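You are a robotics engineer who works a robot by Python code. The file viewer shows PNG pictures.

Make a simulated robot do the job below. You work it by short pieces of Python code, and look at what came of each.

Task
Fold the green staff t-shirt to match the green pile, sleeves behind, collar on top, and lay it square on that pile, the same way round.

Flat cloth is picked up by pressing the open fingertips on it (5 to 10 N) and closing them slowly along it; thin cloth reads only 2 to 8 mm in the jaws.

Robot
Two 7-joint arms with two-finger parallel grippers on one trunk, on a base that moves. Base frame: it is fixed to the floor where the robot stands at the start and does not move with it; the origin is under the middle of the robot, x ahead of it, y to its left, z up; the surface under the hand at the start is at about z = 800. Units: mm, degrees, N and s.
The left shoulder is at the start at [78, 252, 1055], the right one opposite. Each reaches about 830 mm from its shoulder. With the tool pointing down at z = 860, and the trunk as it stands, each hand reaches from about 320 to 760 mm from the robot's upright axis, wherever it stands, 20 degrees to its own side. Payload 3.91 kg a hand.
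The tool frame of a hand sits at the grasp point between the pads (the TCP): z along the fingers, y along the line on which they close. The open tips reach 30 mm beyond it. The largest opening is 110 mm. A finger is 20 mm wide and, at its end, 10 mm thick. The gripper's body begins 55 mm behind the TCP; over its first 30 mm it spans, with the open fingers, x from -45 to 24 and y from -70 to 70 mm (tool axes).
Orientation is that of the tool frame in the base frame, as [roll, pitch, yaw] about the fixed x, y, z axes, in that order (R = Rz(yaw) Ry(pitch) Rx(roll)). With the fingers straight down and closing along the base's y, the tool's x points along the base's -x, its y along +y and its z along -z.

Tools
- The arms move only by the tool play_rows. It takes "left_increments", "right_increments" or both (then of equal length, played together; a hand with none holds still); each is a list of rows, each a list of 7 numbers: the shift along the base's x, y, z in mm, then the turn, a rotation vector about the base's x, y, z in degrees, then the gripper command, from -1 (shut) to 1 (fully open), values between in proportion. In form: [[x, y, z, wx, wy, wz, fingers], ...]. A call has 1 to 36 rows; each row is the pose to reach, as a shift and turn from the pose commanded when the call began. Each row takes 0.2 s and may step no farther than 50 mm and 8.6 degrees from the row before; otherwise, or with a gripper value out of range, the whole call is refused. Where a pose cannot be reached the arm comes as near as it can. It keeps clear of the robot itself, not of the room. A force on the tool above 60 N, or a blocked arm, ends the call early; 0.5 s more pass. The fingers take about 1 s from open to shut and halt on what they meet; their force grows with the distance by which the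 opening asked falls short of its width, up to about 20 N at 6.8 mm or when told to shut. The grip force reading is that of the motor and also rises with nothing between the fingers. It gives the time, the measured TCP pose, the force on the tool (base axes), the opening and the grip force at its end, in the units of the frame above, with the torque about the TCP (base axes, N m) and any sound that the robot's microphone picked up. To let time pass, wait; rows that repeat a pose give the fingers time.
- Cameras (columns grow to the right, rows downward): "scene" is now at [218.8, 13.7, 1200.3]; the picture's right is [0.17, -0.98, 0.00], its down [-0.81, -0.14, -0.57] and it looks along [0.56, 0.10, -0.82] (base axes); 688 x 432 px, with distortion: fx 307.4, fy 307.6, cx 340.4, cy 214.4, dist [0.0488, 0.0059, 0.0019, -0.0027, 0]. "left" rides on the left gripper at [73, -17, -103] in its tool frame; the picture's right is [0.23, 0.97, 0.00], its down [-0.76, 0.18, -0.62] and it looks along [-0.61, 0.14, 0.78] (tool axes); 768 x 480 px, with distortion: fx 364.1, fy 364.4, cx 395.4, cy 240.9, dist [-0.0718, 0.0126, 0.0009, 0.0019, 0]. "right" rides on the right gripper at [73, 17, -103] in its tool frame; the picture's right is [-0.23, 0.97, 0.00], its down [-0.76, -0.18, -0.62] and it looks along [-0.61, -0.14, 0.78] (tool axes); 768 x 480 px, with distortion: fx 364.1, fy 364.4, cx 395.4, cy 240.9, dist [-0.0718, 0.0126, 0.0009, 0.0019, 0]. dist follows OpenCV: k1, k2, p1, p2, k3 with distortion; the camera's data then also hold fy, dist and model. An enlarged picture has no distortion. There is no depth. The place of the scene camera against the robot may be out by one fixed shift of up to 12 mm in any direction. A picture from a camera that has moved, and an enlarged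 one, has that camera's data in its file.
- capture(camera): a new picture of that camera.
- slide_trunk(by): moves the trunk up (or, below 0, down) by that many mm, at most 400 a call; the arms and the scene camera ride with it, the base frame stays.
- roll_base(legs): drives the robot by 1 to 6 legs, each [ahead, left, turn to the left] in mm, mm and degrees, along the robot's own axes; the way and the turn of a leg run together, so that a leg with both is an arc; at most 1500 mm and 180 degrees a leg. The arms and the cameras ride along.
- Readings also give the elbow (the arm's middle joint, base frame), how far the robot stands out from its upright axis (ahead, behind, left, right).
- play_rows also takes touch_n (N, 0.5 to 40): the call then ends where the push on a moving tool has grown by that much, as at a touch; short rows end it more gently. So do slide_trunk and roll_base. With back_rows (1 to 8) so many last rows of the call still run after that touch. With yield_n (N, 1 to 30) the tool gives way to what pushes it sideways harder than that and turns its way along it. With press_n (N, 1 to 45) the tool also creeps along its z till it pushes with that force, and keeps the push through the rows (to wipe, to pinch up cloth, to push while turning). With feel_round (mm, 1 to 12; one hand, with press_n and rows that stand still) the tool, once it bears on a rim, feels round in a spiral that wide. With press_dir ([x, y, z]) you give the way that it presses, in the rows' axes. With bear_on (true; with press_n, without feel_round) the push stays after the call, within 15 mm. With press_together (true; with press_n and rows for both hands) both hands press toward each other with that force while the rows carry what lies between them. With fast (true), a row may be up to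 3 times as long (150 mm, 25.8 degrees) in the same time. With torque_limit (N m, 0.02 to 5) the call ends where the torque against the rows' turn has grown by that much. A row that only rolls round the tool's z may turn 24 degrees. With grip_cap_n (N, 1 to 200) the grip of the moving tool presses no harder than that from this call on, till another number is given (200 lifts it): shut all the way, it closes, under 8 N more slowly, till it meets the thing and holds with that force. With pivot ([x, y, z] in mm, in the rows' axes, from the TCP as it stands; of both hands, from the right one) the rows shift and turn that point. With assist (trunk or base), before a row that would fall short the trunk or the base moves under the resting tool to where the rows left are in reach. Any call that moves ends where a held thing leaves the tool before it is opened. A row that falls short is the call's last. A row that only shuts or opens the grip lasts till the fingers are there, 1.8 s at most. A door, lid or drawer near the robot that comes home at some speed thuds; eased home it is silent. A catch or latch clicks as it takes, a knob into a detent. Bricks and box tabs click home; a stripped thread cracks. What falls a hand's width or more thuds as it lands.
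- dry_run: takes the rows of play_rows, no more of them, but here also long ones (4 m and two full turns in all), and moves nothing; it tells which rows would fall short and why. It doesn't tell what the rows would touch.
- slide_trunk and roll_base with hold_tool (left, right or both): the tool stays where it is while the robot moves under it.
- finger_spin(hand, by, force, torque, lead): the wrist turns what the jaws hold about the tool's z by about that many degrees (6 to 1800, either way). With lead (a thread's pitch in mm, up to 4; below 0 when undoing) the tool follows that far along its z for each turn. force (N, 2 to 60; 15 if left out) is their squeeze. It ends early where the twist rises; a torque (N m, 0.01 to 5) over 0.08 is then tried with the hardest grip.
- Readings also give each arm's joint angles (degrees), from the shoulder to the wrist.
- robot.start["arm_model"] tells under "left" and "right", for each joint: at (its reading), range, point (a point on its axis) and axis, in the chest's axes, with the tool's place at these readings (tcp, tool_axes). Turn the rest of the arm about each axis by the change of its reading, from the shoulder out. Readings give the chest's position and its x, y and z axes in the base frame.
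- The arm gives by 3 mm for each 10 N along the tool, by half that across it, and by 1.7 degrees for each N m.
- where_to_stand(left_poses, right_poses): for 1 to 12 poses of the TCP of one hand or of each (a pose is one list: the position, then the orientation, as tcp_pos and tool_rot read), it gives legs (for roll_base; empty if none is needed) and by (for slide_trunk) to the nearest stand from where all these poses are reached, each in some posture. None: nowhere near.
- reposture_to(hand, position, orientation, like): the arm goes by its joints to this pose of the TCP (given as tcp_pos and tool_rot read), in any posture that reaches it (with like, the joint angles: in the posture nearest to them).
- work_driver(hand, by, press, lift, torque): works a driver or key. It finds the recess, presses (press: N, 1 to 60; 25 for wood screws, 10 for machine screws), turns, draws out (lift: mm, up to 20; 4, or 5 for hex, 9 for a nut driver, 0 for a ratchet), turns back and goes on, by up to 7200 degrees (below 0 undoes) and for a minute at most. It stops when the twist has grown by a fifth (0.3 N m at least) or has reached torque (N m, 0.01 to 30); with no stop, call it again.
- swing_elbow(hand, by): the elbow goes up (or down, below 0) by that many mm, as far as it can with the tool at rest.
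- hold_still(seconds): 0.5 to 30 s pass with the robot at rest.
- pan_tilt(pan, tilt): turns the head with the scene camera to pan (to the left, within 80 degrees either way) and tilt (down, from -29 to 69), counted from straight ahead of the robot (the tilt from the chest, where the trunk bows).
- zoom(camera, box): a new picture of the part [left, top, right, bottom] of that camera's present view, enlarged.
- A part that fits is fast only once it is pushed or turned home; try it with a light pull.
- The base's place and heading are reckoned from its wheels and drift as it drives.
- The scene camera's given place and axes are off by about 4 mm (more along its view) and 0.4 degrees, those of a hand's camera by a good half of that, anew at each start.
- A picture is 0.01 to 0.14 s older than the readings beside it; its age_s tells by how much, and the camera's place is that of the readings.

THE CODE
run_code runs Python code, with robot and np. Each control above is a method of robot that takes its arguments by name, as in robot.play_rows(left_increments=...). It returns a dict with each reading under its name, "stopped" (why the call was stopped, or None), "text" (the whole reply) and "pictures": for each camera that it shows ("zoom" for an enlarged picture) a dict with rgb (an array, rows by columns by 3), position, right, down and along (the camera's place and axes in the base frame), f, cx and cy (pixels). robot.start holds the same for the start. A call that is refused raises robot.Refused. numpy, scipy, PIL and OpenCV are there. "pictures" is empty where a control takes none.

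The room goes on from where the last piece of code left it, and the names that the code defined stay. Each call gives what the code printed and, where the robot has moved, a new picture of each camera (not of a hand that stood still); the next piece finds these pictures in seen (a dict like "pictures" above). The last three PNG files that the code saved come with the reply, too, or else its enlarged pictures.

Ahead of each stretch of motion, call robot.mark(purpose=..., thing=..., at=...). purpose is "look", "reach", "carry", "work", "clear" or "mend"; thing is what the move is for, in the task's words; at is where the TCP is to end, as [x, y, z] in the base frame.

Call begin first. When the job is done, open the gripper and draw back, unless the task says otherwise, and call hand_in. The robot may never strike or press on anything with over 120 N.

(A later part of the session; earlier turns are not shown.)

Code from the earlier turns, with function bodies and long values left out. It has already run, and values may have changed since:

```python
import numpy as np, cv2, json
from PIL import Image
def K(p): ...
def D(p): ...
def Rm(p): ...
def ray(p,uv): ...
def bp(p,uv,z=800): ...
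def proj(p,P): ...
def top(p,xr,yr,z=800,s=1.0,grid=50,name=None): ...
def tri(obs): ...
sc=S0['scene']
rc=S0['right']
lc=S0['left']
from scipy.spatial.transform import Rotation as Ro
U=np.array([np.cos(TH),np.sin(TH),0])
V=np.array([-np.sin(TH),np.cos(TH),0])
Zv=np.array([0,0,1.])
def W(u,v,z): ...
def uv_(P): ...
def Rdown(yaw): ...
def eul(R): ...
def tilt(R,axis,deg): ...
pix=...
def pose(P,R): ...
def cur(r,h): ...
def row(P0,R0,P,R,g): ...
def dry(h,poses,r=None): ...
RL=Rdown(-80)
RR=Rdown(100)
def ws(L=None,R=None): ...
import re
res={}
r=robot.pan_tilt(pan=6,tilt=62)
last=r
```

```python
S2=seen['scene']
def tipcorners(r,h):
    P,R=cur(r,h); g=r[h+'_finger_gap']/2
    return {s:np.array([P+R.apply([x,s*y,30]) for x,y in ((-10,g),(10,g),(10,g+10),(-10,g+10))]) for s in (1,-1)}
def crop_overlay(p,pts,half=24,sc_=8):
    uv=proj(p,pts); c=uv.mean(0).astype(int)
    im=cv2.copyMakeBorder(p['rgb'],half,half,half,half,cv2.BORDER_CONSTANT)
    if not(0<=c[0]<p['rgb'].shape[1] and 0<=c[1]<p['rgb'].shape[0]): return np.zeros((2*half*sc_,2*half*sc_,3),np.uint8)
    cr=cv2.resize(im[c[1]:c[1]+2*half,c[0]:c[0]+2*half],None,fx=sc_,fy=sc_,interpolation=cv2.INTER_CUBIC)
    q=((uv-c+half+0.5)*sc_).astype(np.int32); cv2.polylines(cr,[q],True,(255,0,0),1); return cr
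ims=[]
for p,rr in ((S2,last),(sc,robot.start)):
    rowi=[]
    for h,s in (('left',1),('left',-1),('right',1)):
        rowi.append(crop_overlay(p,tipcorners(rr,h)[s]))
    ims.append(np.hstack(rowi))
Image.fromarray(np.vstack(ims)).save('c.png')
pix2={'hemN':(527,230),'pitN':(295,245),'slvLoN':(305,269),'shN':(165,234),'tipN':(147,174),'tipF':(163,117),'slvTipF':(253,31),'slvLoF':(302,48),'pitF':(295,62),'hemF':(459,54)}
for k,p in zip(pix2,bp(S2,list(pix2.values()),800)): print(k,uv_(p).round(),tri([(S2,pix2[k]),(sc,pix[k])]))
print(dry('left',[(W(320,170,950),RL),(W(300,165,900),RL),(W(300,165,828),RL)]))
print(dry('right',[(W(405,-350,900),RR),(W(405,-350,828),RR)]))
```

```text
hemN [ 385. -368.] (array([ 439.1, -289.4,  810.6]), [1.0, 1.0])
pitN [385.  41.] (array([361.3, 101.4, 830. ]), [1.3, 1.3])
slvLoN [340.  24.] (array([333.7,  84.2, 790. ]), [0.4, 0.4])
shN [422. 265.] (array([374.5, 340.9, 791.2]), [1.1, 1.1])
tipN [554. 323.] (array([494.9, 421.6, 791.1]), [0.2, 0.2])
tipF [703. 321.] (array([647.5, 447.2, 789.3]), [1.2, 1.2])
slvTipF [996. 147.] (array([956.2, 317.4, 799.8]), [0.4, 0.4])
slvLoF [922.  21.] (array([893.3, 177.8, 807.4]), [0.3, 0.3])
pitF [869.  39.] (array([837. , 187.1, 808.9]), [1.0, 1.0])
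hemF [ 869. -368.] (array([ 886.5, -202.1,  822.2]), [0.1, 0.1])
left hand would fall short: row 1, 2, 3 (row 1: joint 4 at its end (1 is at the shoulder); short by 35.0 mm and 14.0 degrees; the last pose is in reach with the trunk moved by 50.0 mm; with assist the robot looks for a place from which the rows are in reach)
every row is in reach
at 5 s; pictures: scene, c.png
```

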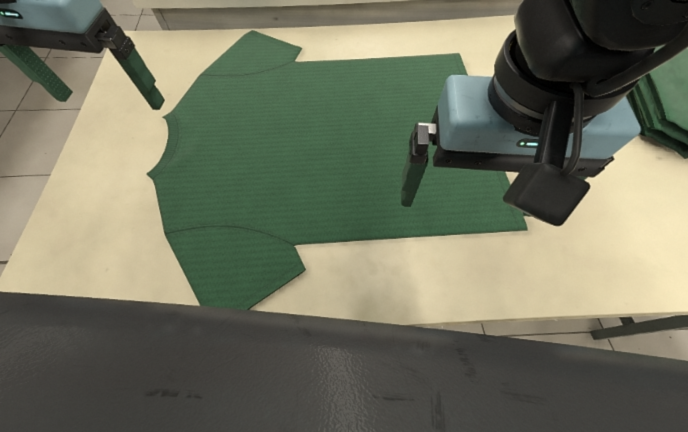

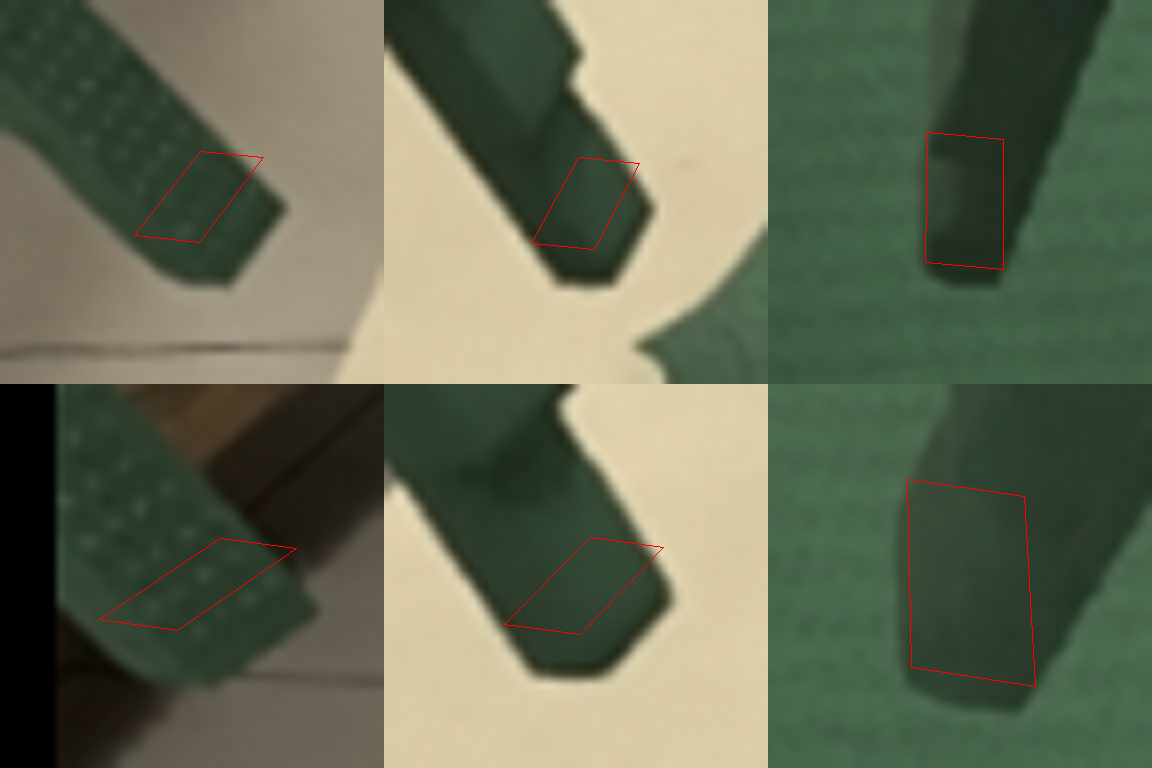

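```python
from scipy.spatial.transform import Slerp
from scipy.interpolate import CubicSpline, PchipInterpolator
def G(mm): return float(np.clip(mm/55-1,-1,1))
def path(r,h,wps,n,ease=True,g0=None):
    """wps: list of (t,P,R,gap); t in (0,1]; returns n rows"""
    P0,R0=cur(r,h)
    ts=[0]+[w[0] for w in wps]
    Ps=np.array([P0]+[w[1] for w in wps]); Rs=Ro.concatenate([R0]+[w[2] for w in wps])
    gs=[r[h+'_finger_gap'] if g0 is None else g0]+[w[3] for w in wps]
    f=PchipInterpolator(ts,Ps); sl=Slerp(ts,Rs)
    s=np.arange(1,n+1)/n
    if ease: s=0.5*s+0.5*(3*s**2-2*s**3)
    s=np.clip(s,0,1)
    return [row(P0,R0,f(t),sl(t),G(np.interp(t,ts,gs))) for t in s]
def chk(rows):
    a=np.vstack([np.zeros(7),rows]); d=np.linalg.norm(np.diff(a[:,:3],axis=0),axis=1).max()
    R=Ro.from_rotvec(a[:,3:6],degrees=True); w=np.degrees((R[1:]*R[:-1].inv()).magnitude()).max()
    return round(d,1),round(w,1)
def brief(r):
    print('t',r['t'],'stopped',r['stopped'],'base',r['robot x, y, heading'])
    for h in ('left','right'):
        if h+'_tcp_pos' in r:
            p=r[h+'_tcp_pos']; print(h,'uvz',uv_(p).round(1),p[2],'rot',r[h+'_tool_rot'],'F',r[h+'_force'],'gap',r[h+'_finger_gap'],'gf',r[h+'_gripper_force'],'q',r[h+'_joint angles'])
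def play(L=None,R=None,**k):
    global last
    kw={}
    if L is not None: kw['left_increments']=L
    if R is not None: kw['right_increments']=R
    r=robot.play_rows(**kw,**k); last={**last,**r}; brief(r)
    extra=[l for l in r['text'].split('\n') if not re.match(r'(t:|left_|right_|trunk travel|robot x|stands out|chest |head pan)',l)]
    if extra: print('>>',extra)
    return r
def dr(L=None,R=None):
    kw={}
    if L is not None: kw['left_increments']=L; print('L step',chk(L))
    if R is not None: kw['right_increments']=R; print('R step',chk(R))
    t=robot.dry_run(**kw)['text']; print(t); return 'short' not in t
robot.mark(purpose="reach",thing="green staff t-shirt, near sleeve and hem corner",at=W(305,165,885).round().tolist())
r=robot.roll_base(legs=[[-45,0,0]]); last=r; brief(r)
L=path(last,'left',[(0.6,W(350,200,950),Rdown(-115),60),(1,W(305,165,885),RL,38)],18)
R=path(last,'right',[(0.6,W(385,-300,950),Rdown(130),60),(1,W(413,-350,885),RR,38)],18)
if dr(L,R): r=play(L,R)
```

```text
t 7.0 stopped None base [-46.7, 1.2, -0.1]
left uvz [484.7 260.1] 1034.4 rot [-179.8, -0.5, -179.9] F [0.0, 0.2, -0.1] gap 110.0 gf 0.1 q [139.7, 60.9, -109.3, 105.8, -77.7, 89.3, -136.9]
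right uvz [ 281.5 -155.4] 1054.3 rot [179.9, -0.3, 179.6] F [0.1, -0.1, -0.1] gap 110.0 gf 0.0 q [133.0, 33.8, -90.7, 127.2, -72.4, 88.3, -86.7]
L step (np.float64(18.6), np.float64(7.5))
R step (np.float64(22.6), np.float64(5.7))
every row is in reach
t 11.0 stopped None base [-46.9, 1.3, -0.1]
left uvz [304.5 164.5] 885.4 rot [179.8, 0.1, -80.1] F [0.0, 0.1, 0.3] gap 38.1 gf 0.1 q [124.6, 53.6, -119.2, 140.7, -103.1, 72.2, 7.7]
right uvz [ 412.4 -350.2] 884.8 rot [-179.9, -0.1, 100.1] F [-0.1, -0.1, -0.1] gap 38.1 gf 0.0 q [115.6, 48.7, -104.4, 98.9, -91.7, 76.2, -49.9]
>> ["left joints allow a turn about the tool's z of: [180.0, -160.0]", "right joints allow a turn about the tool's z of: [220.0, -120.0]"]
at 11 s; pictures: scene, right, left
```

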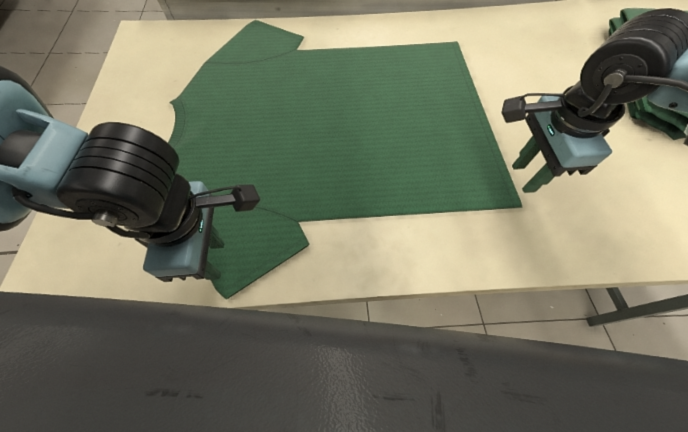

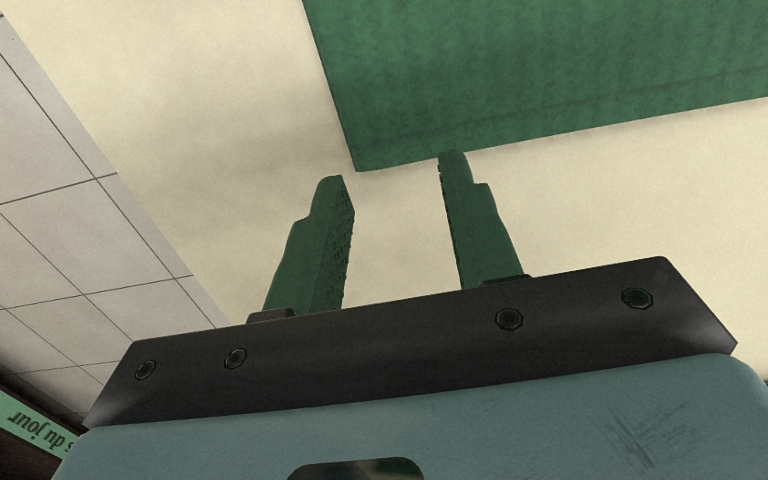

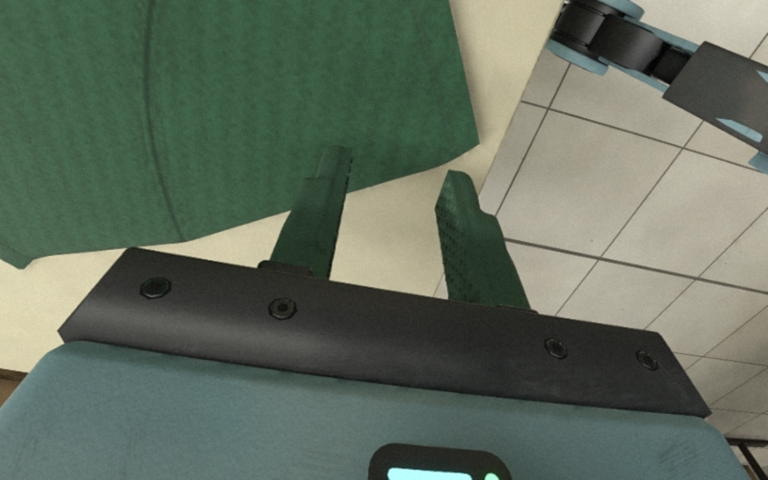

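```python
def topuv(p,ur,vr,z=800,s=1.0,grid=50,marks=(),name=None):
    us=np.arange(ur[1],ur[0],-1/s); vs=np.arange(vr[1],vr[0],-1/s)
    Vv,Uu=np.meshgrid(vs,us)
    P=Uu.ravel()[:,None]*U+Vv.ravel()[:,None]*V+z*Zv
    uv=proj(p,P).astype(np.float32)
    im=cv2.remap(np.ascontiguousarray(p['rgb']),uv[:,0].reshape(Uu.shape),uv[:,1].reshape(Uu.shape),cv2.INTER_CUBIC)
    ov=im.copy()
    if grid:
        for x in np.arange(np.ceil(ur[0]/grid)*grid,ur[1],grid):
            r=int((ur[1]-x)*s); cv2.line(ov,(0,r),(im.shape[1],r),(255,0,0),1)
            for i in (im,ov): cv2.putText(i,str(int(x)),(2,r-2),0,0.4,(255,0,255),1)
        for y in np.arange(np.ceil(vr[0]/grid)*grid,vr[1],grid):
            c=int((vr[1]-y)*s); cv2.line(ov,(c,0),(c,im.shape[0]),(255,0,0),1)
            for i in (im,ov): cv2.putText(i,str(int(y)),(c+2,12),0,0.4,(255,0,255),1)
    im=cv2.addWeighted(im,0.75,ov,0.25,0)
    for m in marks:
        q=np.array([[(vr[1]-b)*s,(ur[1]-a)*s] for a,b in m]).astype(np.int32); cv2.polylines(im,[q],True,(255,255,0),1)
    if name: Image.fromarray(im).save(name)
    return im
def fm(h,r=None): return [uv_(c) for c in tipcorners(r or last,h).values()]
A=dict(seen)
a=topuv(A['left'],(220,460),(60,300),s=2.5,grid=20,marks=fm('left'))
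b=topuv(A['right'],(320,560),(-460,-220),s=2.5,grid=20,marks=fm('right'))
Image.fromarray(np.hstack([a,b])).save('t1.png')
print('hemN',tri([(A['right'],(356,171)),(rc,(251,191))]),tri([(A['right'],(356,171)),(A['scene'],(522,207))]),uv_(bp(A['right'],[(356,171)])))
print('slvtip',tri([(A['left'],(479,144)),(A['scene'],(226,298))]),uv_(bp(A['left'],[(479,144)])),uv_(bp(A['scene'],[(226,298)])))
print('tipN',tri([(A['left'],(22,269)),(lc,(477,110))]))
```

```text
hemN (array([ 442. , -295.7,  800.2]), [0.4, 0.4]) (array([ 442.2, -294.8,  801.7]), [0.4, 0.4]) [[ 384.0693296  -367.52646682]]
slvtip (array([225.5, 202. , 800. ]), [2.7, 2.7]) [[257.00618026 162.65633714]] [[256.85294869 156.92304616]]
tipN (array([495.5, 425.1, 798.2]), [0.1, 0.1])
at 11 s; pictures: t1.png
```

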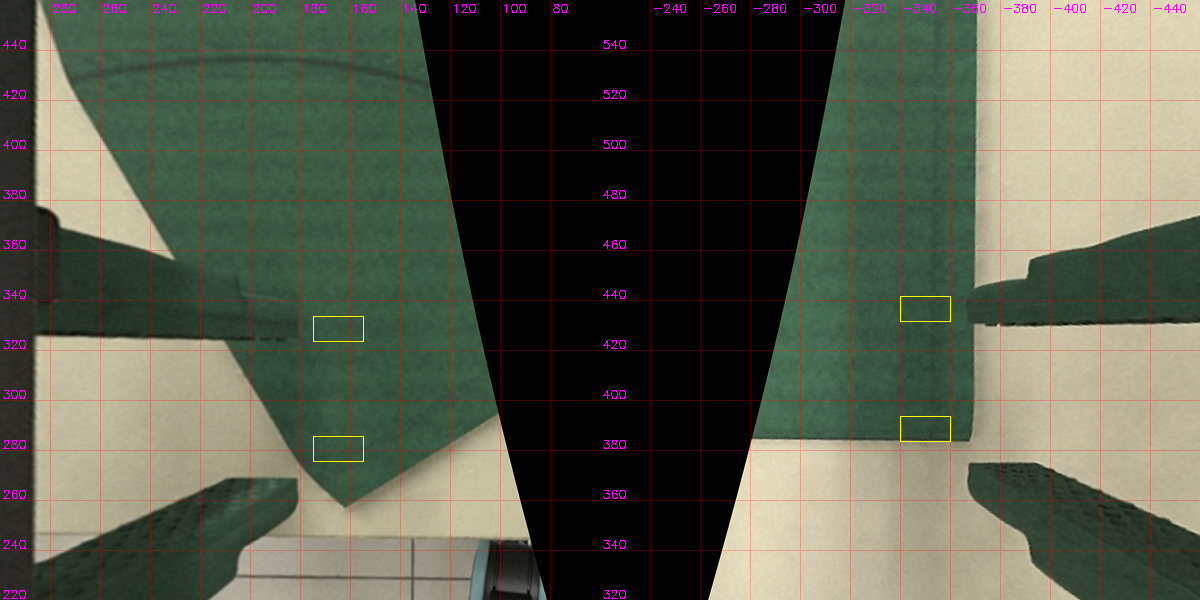

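```python
robot.mark(purpose="reach",thing="green staff t-shirt, near sleeve and hem corner",at=W(298,165,829).round().tolist())
L=path(last,'left',[(1,W(298,165,837),RL,38)],5)
R=path(last,'right',[(1,W(413,-351,837),RR,38)],5)
if dr(L,R):
    r=play(L,R)
    still=[[0,0,0,0,0,0,G(38)]]*3
    r=play(still,still,press_n=7)
```

```text
L step (np.float64(12.1), np.float64(0.1))
R step (np.float64(11.9), np.float64(0.0))
every row is in reach
t 12.4 stopped None base [-46.9, 1.2, -0.1]
left uvz [298.2 165.4] 837.3 rot [-179.8, 0.1, -80.1] F [0.1, -0.1, 0.2] gap 38.1 gf 0.0 q [117.0, 52.0, -122.2, 138.5, -113.3, 69.4, 10.5]
right uvz [ 413. -351.] 837.1 rot [-179.9, -0.1, 100.1] F [-0.1, 0.0, -0.2] gap 38.1 gf 0.1 q [111.4, 46.9, -107.0, 95.8, -94.5, 70.8, -50.3]
>> ["left joints allow a turn about the tool's z of: [190.0, -170.0]", "right joints allow a turn about the tool's z of: [220.0, -120.0]"]
t 13.3 stopped None base [-46.9, 1.2, -0.1]
left uvz [297.4 165.6] 831.9 rot [-179.8, 0.0, -80.1] F [0.4, 0.5, 4.8] gap 38.1 gf 0.1 q [116.2, 51.8, -122.4, 138.1, -114.2, 69.0, 10.7]
right uvz [ 413.  -350.7] 829.0 rot [-180.0, -0.1, 100.2] F [0.1, -0.1, 1.2] gap 38.1 gf 0.0 q [110.5, 46.6, -107.1, 95.2, -95.1, 70.0, -50.3]
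>> ["left joints allow a turn about the tool's z of: [190.0, -170.0]", "right joints allow a turn about the tool's z of: [220.0, -120.0]"]
at 13 s; pictures: scene, right, left
```

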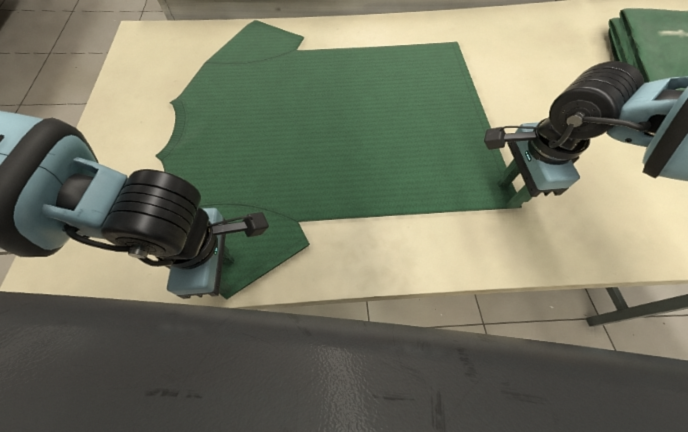

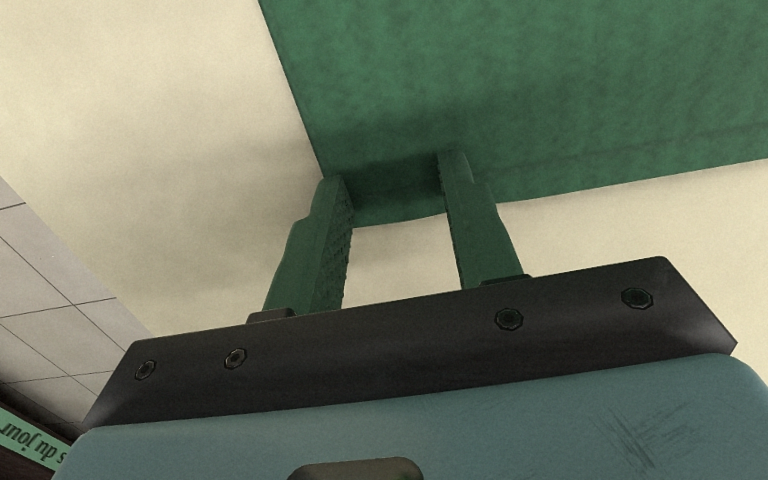

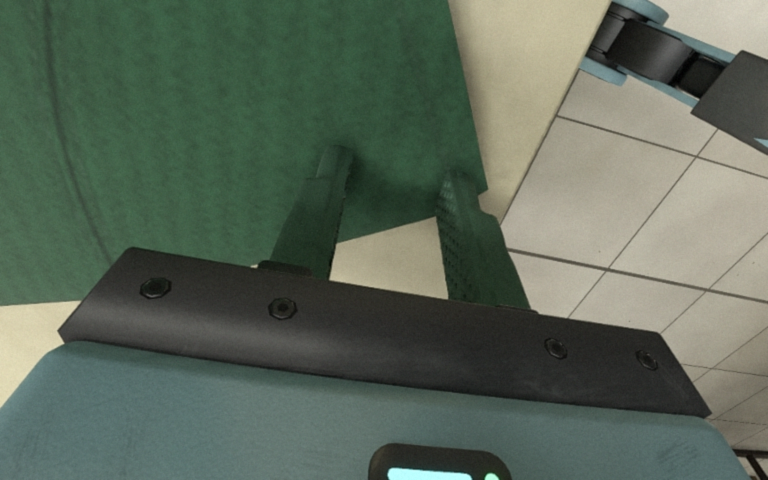

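```python
def pinch_rows(open_,dirv,pre=5,step=4.8,frac=1.0):
    n=int(round(open_/step)); gaps=list(np.linspace(open_,0,n+1)[1:])
    seq=[open_]*pre+gaps+[0]*2
    rows=[]
    for i,g in enumerate(seq):
        gn=seq[min(i+1,len(seq)-1)]
        sh=(open_-max(gn,4))/2*frac*np.array(dirv)
        rows.append(list(np.round(sh,2))+[0,0,0,G(g)])
    return rows
robot.mark(purpose="reach",thing="green staff t-shirt, near sleeve and hem corner",at=W(315,165,830).round().tolist())
pr=pinch_rows(38,U)
r=play(pr,pr,press_n=7)
```

```text
t 17.1 stopped None base [-46.9, 1.2, -0.1]
left uvz [313.5 165.4] 831.8 rot [-179.9, -0.3, -79.9] F [-0.9, 1.2, 8.2] gap 4.6 gf 19.6 q [116.4, 52.0, -121.5, 135.2, -112.1, 68.2, 7.3]
right uvz [ 430.2 -350.1] 827.9 rot [179.8, 0.4, 99.9] F [-1.0, -0.3, 7.4] gap 4.6 gf 19.9 q [110.0, 44.0, -106.5, 90.9, -94.6, 70.3, -51.6]
>> ["left joints allow a turn about the tool's z of: [190.0, -170.0]", "right joints allow a turn about the tool's z of: [220.0, -120.0]"]
at 17 s; pictures: scene, right, left
```

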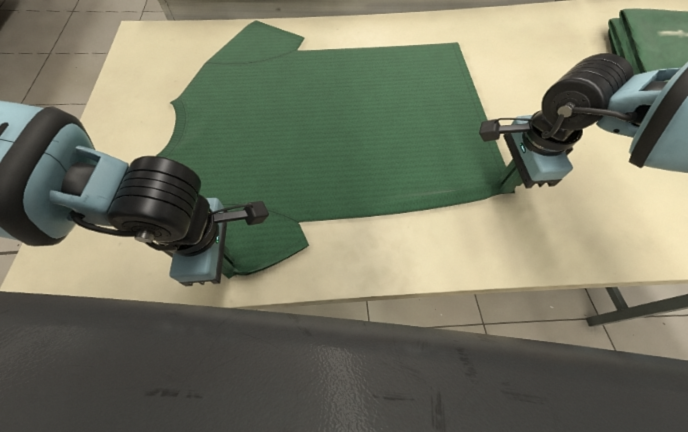

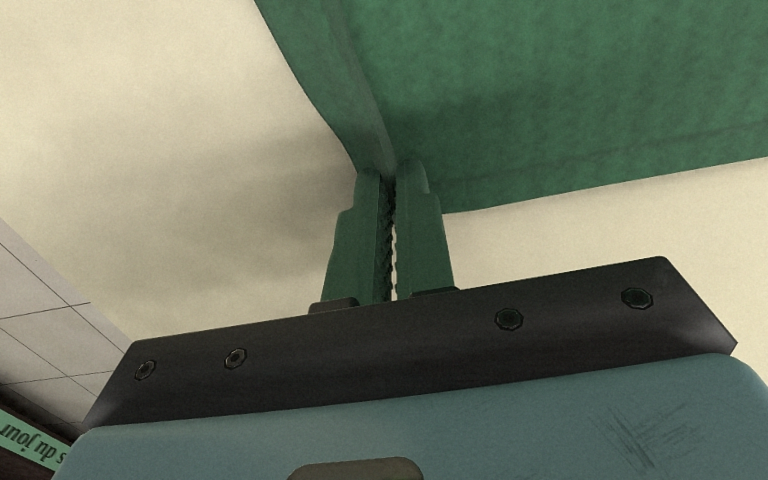

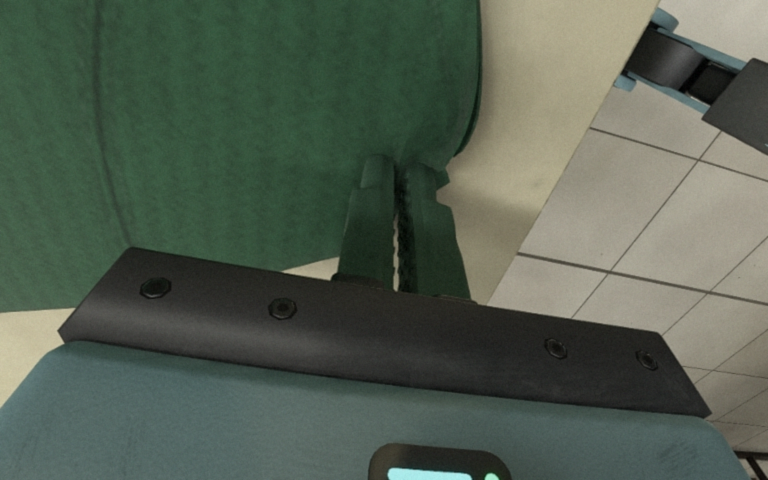

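```python
def tipof(r,h): P,R=cur(r,h); return P+R.apply([0,0,30])
def rows_from(r,h,poses,g=-1):
    P0,R0=cur(r,h); return [row(P0,R0,P,R,g if np.isscalar(g) else g[i]) for i,(P,R) in enumerate(poses)]
def arc_pose(tip0,uf,phi,R0,tiltdeg,k=0.88,extra=12,allow=8):
    u0,v0=uv_(tip0); rr=uf-u0; a=np.radians(phi)
    u=uf-rr*np.cos(a)-np.sign(rr)*allow*max(0,(phi-90)/90)
    z=tip0[2]+k*abs(rr)*np.sin(a)+extra*phi/180
    R=tilt(R0,V,np.sign(rr)*tiltdeg)
    return W(u,v0,z)-R.apply([0,0,30]),R
def sm(n): s=np.arange(1,n+1)/n; return 0.5*s+0.5*(3*s**2-2*s**3)
T0={h:tipof(last,h) for h in ('left','right')}
print(T0, tilt(RL,V,40).apply([0,0,1]))
tl=lambda phi: 40*np.clip((phi-60)/120,0,1)
UF=490
ph=100*sm(14)
L=rows_from(last,'left',[arc_pose(T0['left'],UF,p,RL,tl(p)) for p in ph])
R=rows_from(last,'right',[arc_pose(T0['right'],UF,p,RR,tl(p)) for p in ph])
robot.mark(purpose="work",thing="green staff t-shirt, fold the near side in",at=arc_pose(T0['left'],UF,180,RL,40)[0].round().tolist())
if dr(L,R): r=play(L,R)
```

```text
{'left': array([280.07909481, 217.15453772, 801.80045692]), 'right': array([ 484.63916843, -270.28831355,  797.90091384])} [-0.63302222 -0.1116189  -0.76604444]
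L step (np.float64(27.5), np.float64(2.7))
R step (np.float64(10.2), np.float64(2.7))
every row is in reach
t 20.4 stopped None base [-46.9, 1.2, -0.1]
left uvz [527.3 165.3] 988.4 rot [167.0, 0.5, -80.2] F [0.2, -0.4, 0.3] gap 4.4 gf 20.4 q [128.7, 39.1, -108.2, 82.8, -68.5, 90.6, -39.5]
right uvz [ 505.3 -350.5] 882.0 rot [-166.9, -0.1, 99.8] F [-0.1, 0.2, -0.1] gap 4.4 gf 19.7 q [112.0, 25.7, -102.0, 55.3, -80.2, 89.8, -71.1]
>> ["left joints allow a turn about the tool's z of: [130.0, -220.0]", "right joints allow a turn about the tool's z of: [250.0, -100.0]"]
at 21 s; pictures: scene, right, left
```

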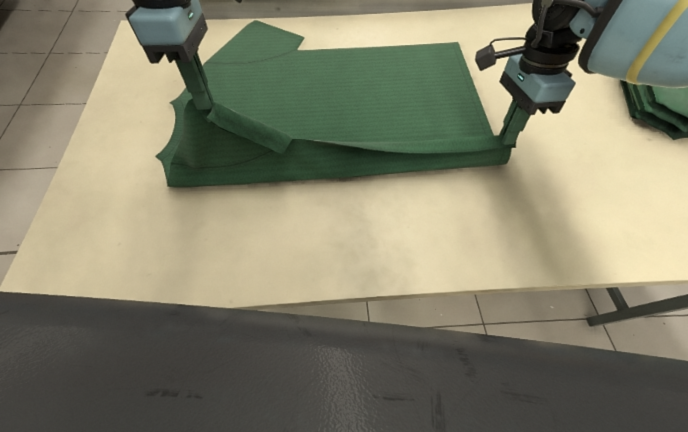

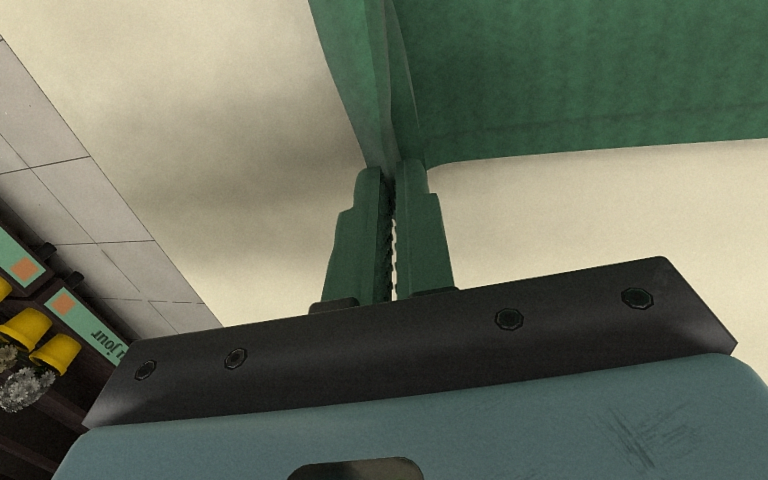

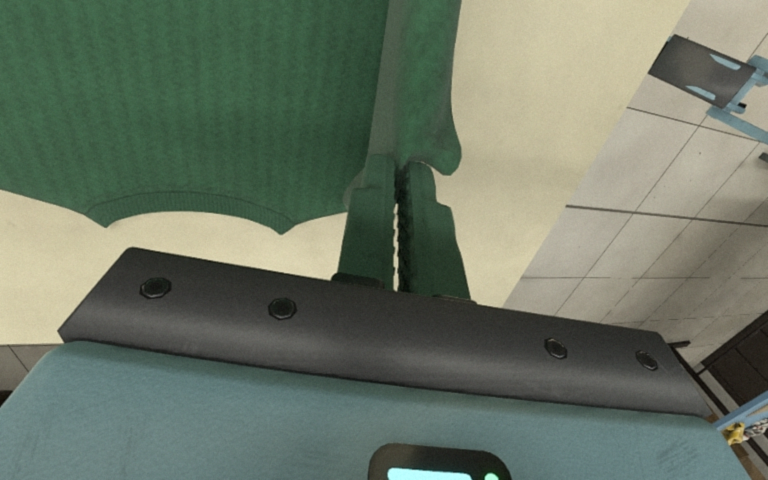

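```python
A=dict(seen)
topuv(A['scene'],(350,1020),(-480,420),s=1.2,name='t1.png')
z=robot.zoom(camera='scene',box=[140,70,340,200]);Image.fromarray(z['pictures']['zoom']['rgb']).save('z1.png')
z=robot.zoom(camera='scene',box=[360,80,560,210]);Image.fromarray(z['pictures']['zoom']['rgb']).save('z2.png')
```

```text
at 21 s; pictures: t1.png, z1.png, z2.png
```

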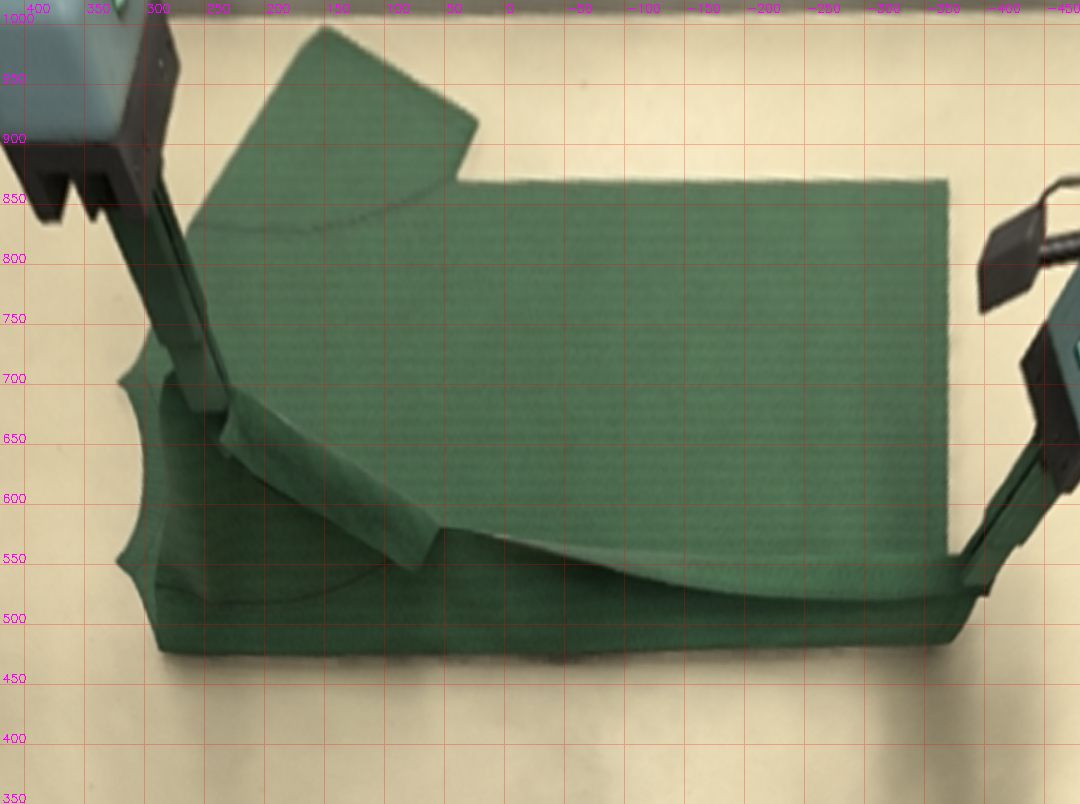

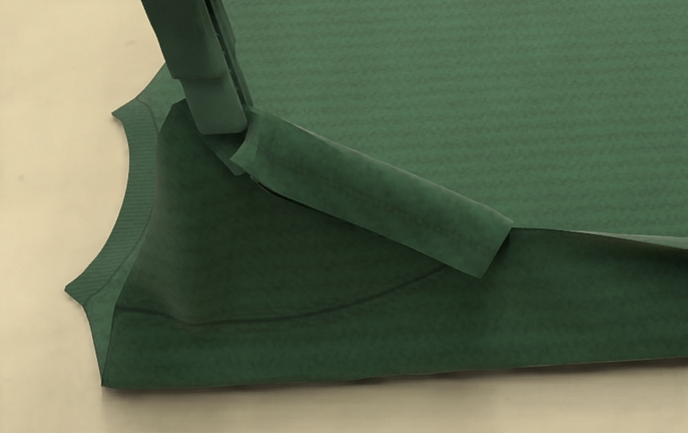

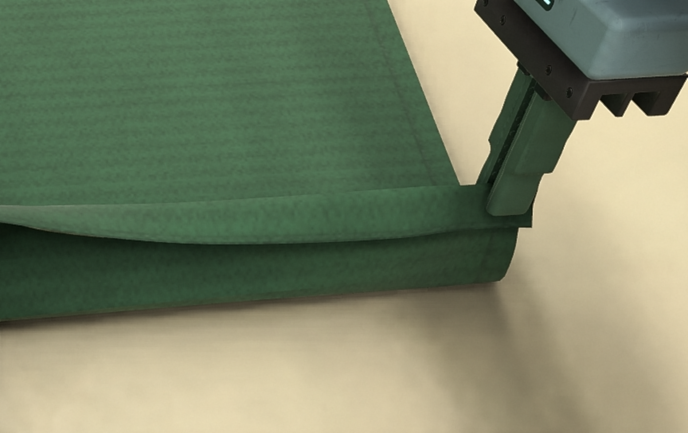

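```python
robot.mark(purpose="work",thing="green staff t-shirt, fold the near side in",at=arc_pose(T0['left'],UF,180,RL,40)[0].round().tolist())
r=robot.roll_base(legs=[[175,0,0]],hold_tool='both'); last={**last,**r}; brief(r)
ph=100+72*sm(12)
L=rows_from(last,'left',[arc_pose(T0['left'],UF,p,RL,tl(p+8*(p-100)/72),extra=8) for p in ph])
R=rows_from(last,'right',[arc_pose(T0['right'],UF,p,RR,tl(p+8*(p-100)/72),extra=12) for p in ph])
if r['stopped'] is None and dr(L,R): r=play(L,R)
for h in ('left','right'): t=tipof(last,h); print(h,uv_(t),t[2])
```

```text
t 25.8 stopped None base [129.2, 0.8, 0.2]
left uvz [529.3 166. ] 987.3 rot [166.6, 0.4, -80.0] F [0.3, -0.1, 0.1] gap 4.4 gf 20.4 q [133.7, 59.3, -108.8, 125.5, -70.9, 86.7, -17.0]
right uvz [ 508.7 -350.7] 881.8 rot [-166.6, -0.4, 99.9] F [0.1, 0.1, -0.2] gap 4.4 gf 19.9 q [114.9, 49.9, -105.6, 108.0, -84.6, 83.9, -43.0]
L step (np.float64(22.4), np.float64(2.8))
R step (np.float64(7.9), np.float64(2.8))
every row is in reach
t 29.1 stopped None base [129.3, 0.8, 0.2]
left uvz [675.5 165.5] 854.2 rot [140.2, -0.3, -79.8] F [0.0, -0.2, 0.2] gap 4.2 gf 19.9 q [109.2, 31.1, -110.6, 57.7, -58.7, 100.5, -56.7]
right uvz [ 560.9 -350. ] 840.1 rot [-140.3, -0.1, 100.0] F [0.0, -0.1, -0.3] gap 4.4 gf 20.3 q [106.4, 28.1, -106.6, 66.3, -70.0, 103.2, -62.4]
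>> ["left joints allow a turn about the tool's z of: [120.0, -240.0]", "right joints allow a turn about the tool's z of: [240.0, -110.0]"]
left [656.30096626 165.32683568] 831.1518102354078
right [ 541.77788528 -349.98373422] 817.0180485044604
at 29 s; pictures: scene, right, left
```

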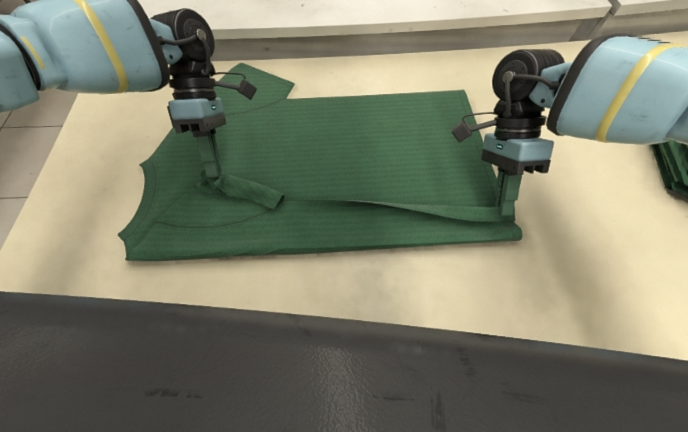

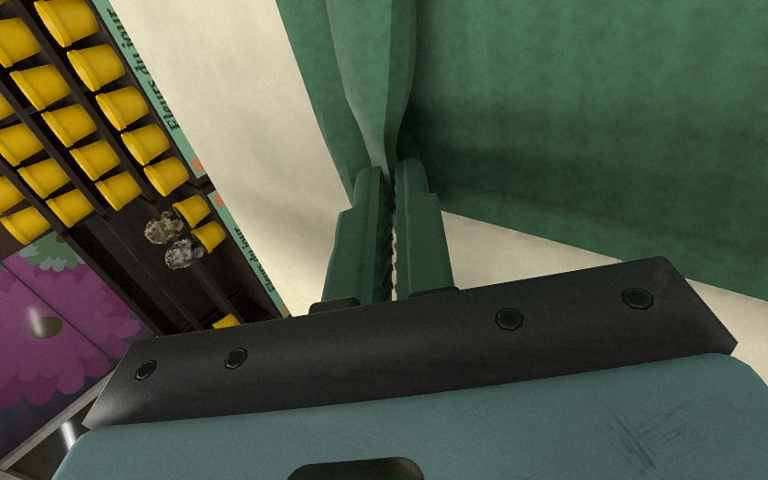

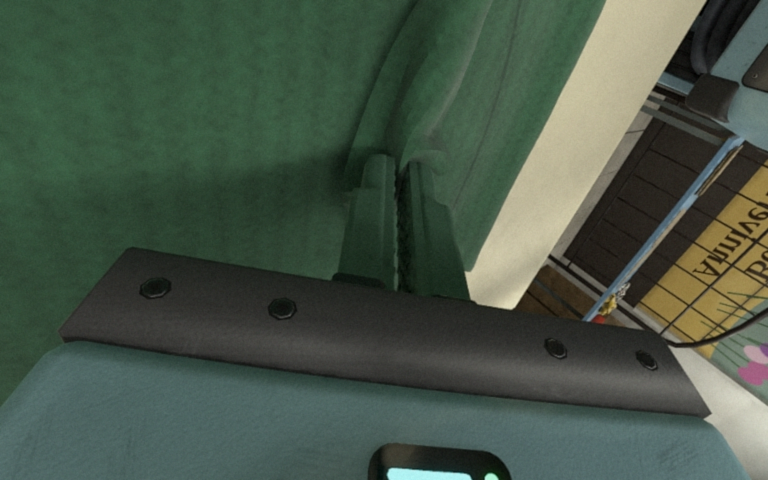

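```python
A=dict(seen)
topuv(A['scene'],(400,1020),(-480,420),s=1.3,name='t1.png')
z=robot.zoom(camera='scene',box=[110,140,310,270]);Image.fromarray(z['pictures']['zoom']['rgb']).save('z1.png')
z=robot.zoom(camera='scene',box=[350,140,550,270]);Image.fromarray(z['pictures']['zoom']['rgb']).save('z2.png')
```

```text
at 34 s; pictures: t1.png, z1.png, z2.png
```

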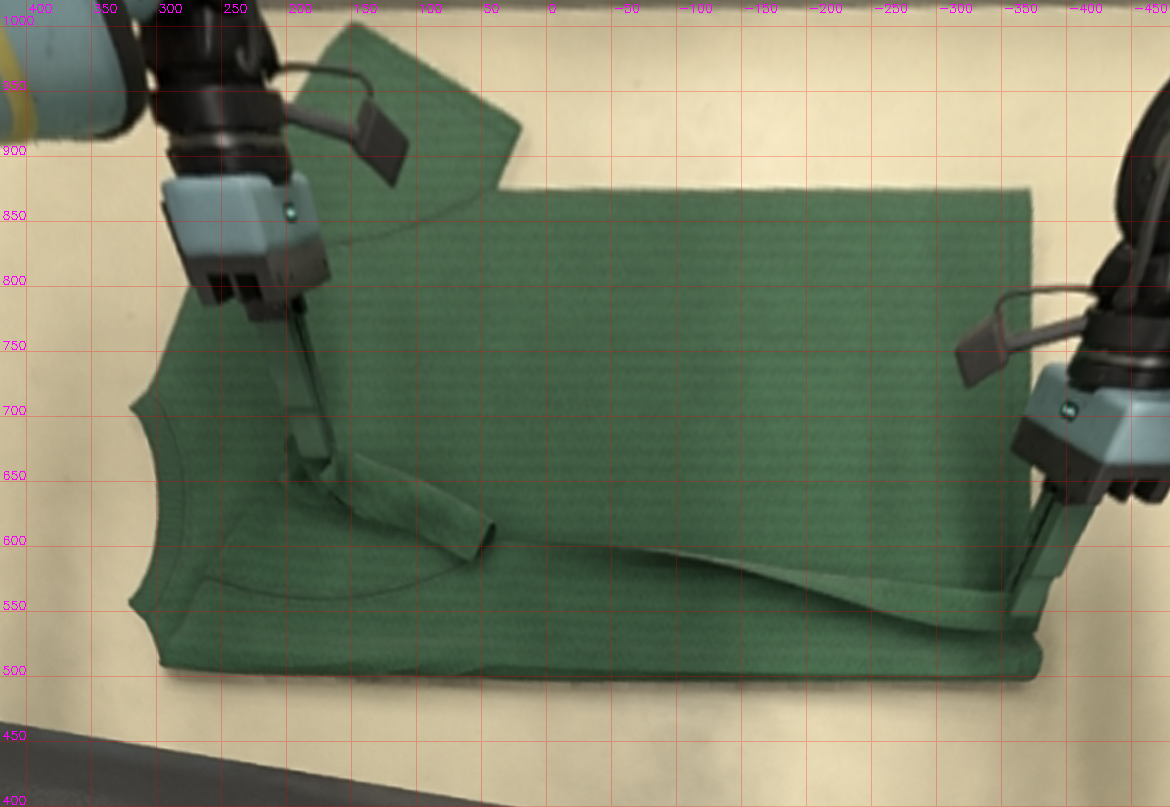

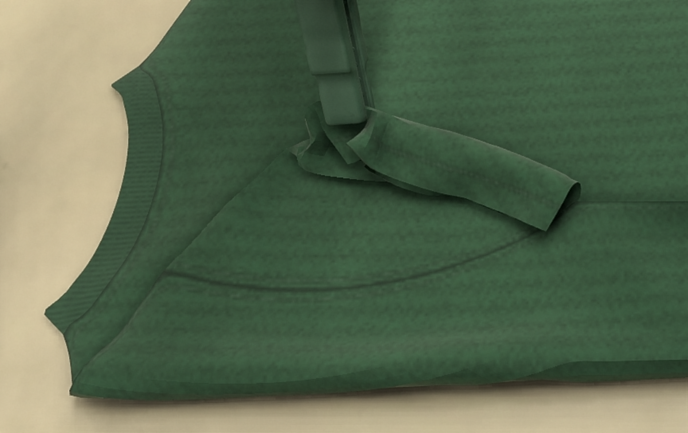

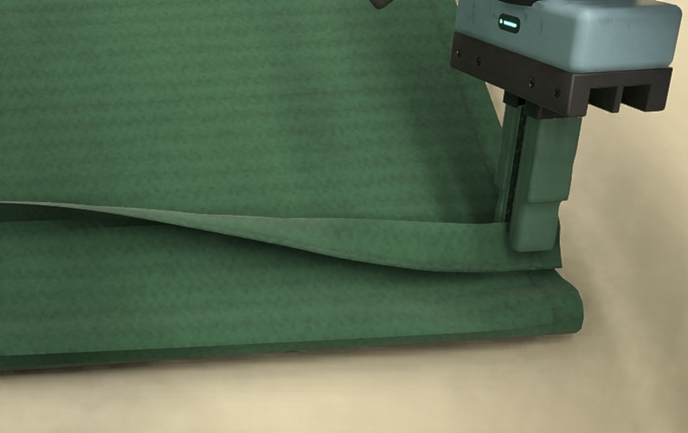

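```python
robot.mark(purpose="clear",thing="green staff t-shirt, near side",at=W(735,165,900).round().tolist())
PL,RL1=cur(last,'left');PR,RR1=cur(last,'right')
L=path(last,'left',[(0.2,PL+W(-3,0,-10),RL1,0),(0.45,PL+W(-8,0,-5),RL1,26),(0.75,PL+W(35,0,5),RL1,30),(1,PL+W(60,0,50),tilt(RL,V,25),38)],16,ease=False,g0=0)
R=path(last,'right',[(0.2,PR,RR1,0),(0.45,PR+W(-5,0,7),RR1,26),(0.75,PR+W(38,0,14),RR1,30),(1,PR+W(75,0,60),tilt(RR,V,25),38)],16,ease=False,g0=0)
if dr(L,R): r=play(L,R)
```

```text
L step (np.float64(16.0), np.float64(3.7))
R step (np.float64(18.3), np.float64(3.7))
every row is in reach
t 38.5 stopped None base [129.3, 0.8, 0.2]
left uvz [736.7 165.1] 904.4 rot [154.9, 0.3, -80.1] F [0.1, -0.1, 0.5] gap 37.9 gf 0.0 q [116.6, 30.0, -111.2, 55.4, -63.6, 95.7, -57.9]
right uvz [ 635.2 -349.8] 899.7 rot [-154.9, 0.3, 100.0] F [0.2, 0.1, -0.1] gap 37.6 gf 0.2 q [113.9, 24.9, -104.9, 60.5, -72.9, 99.2, -65.4]
>> ["left joints allow a turn about the tool's z of: [110.0, -240.0]", "right joints allow a turn about the tool's z of: [250.0, -100.0]"]
at 38 s; pictures: scene, right, left
```

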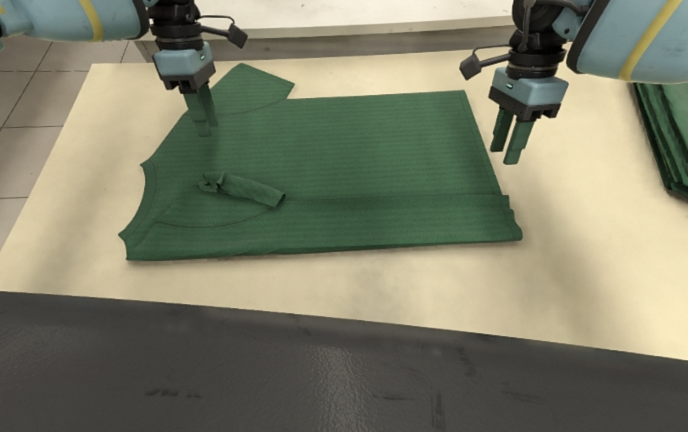

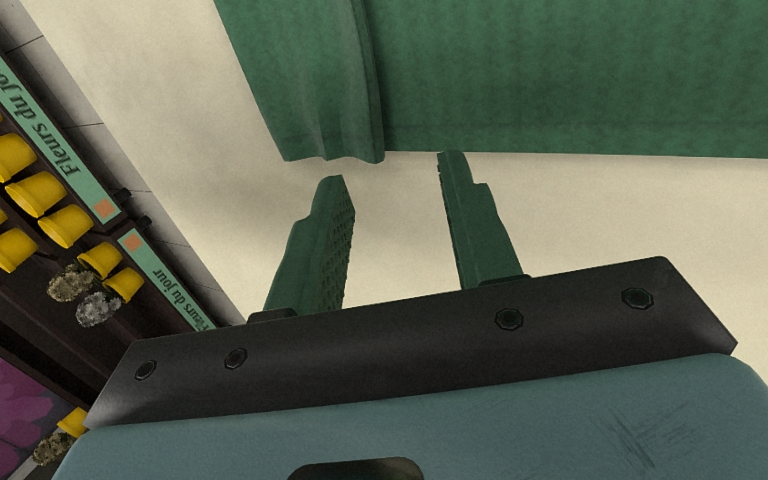

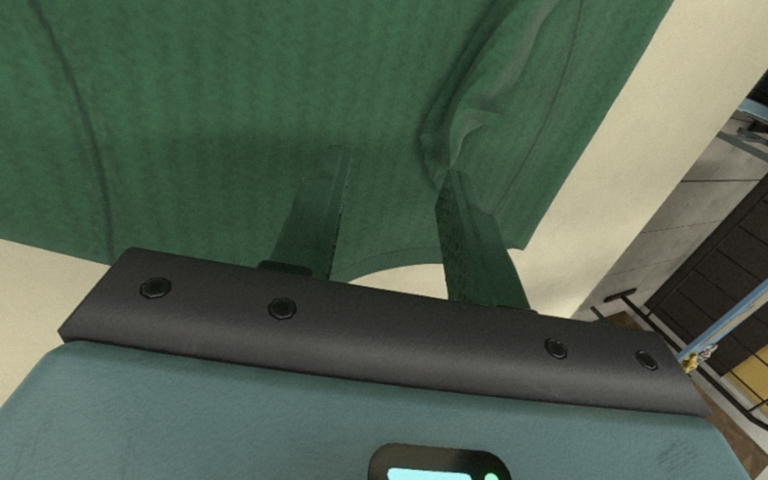

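```python
A=dict(seen)
topuv(A['scene'],(400,1020),(-480,420),s=1.3,name='t1.png')
z=robot.zoom(camera='scene',box=[180,145,305,225]);Image.fromarray(z['pictures']['zoom']['rgb']).save('z1.png')
z=robot.zoom(camera='left',box=[340,0,620,200]);Image.fromarray(z['pictures']['zoom']['rgb']).save('z2.png')
res={}
for y in range(-600,300,75):
    for x in (775,850,925):
        t=ws([([x,y+250,830],Rdown(-90))],[([x,y-250,830],Rdown(90))])
        m=re.match(r'legs: (.*) by: (.*)',t); legs=eval(m.group(1)); by=eval(m.group(2))
        if legs:
            a=np.sum(legs,0); key=(float(a[2]),by); u=(129.3+a[0])*U[0]+a[1]*U[1]
            res.setdefault(key,set()).add((round(u),float(a[0]),float(a[1])))
for k in res: print(k,sorted(res[k])[-5:])
```

```text
(0.0, 0.0) [(223, 150.0, -300.0), (227, 75.0, 150.0), (236, 150.0, -225.0), (245, 225.0, -600.0), (249, 150.0, -150.0)]
at 38 s; pictures: scene, t1.png, z1.png, z2.png
```

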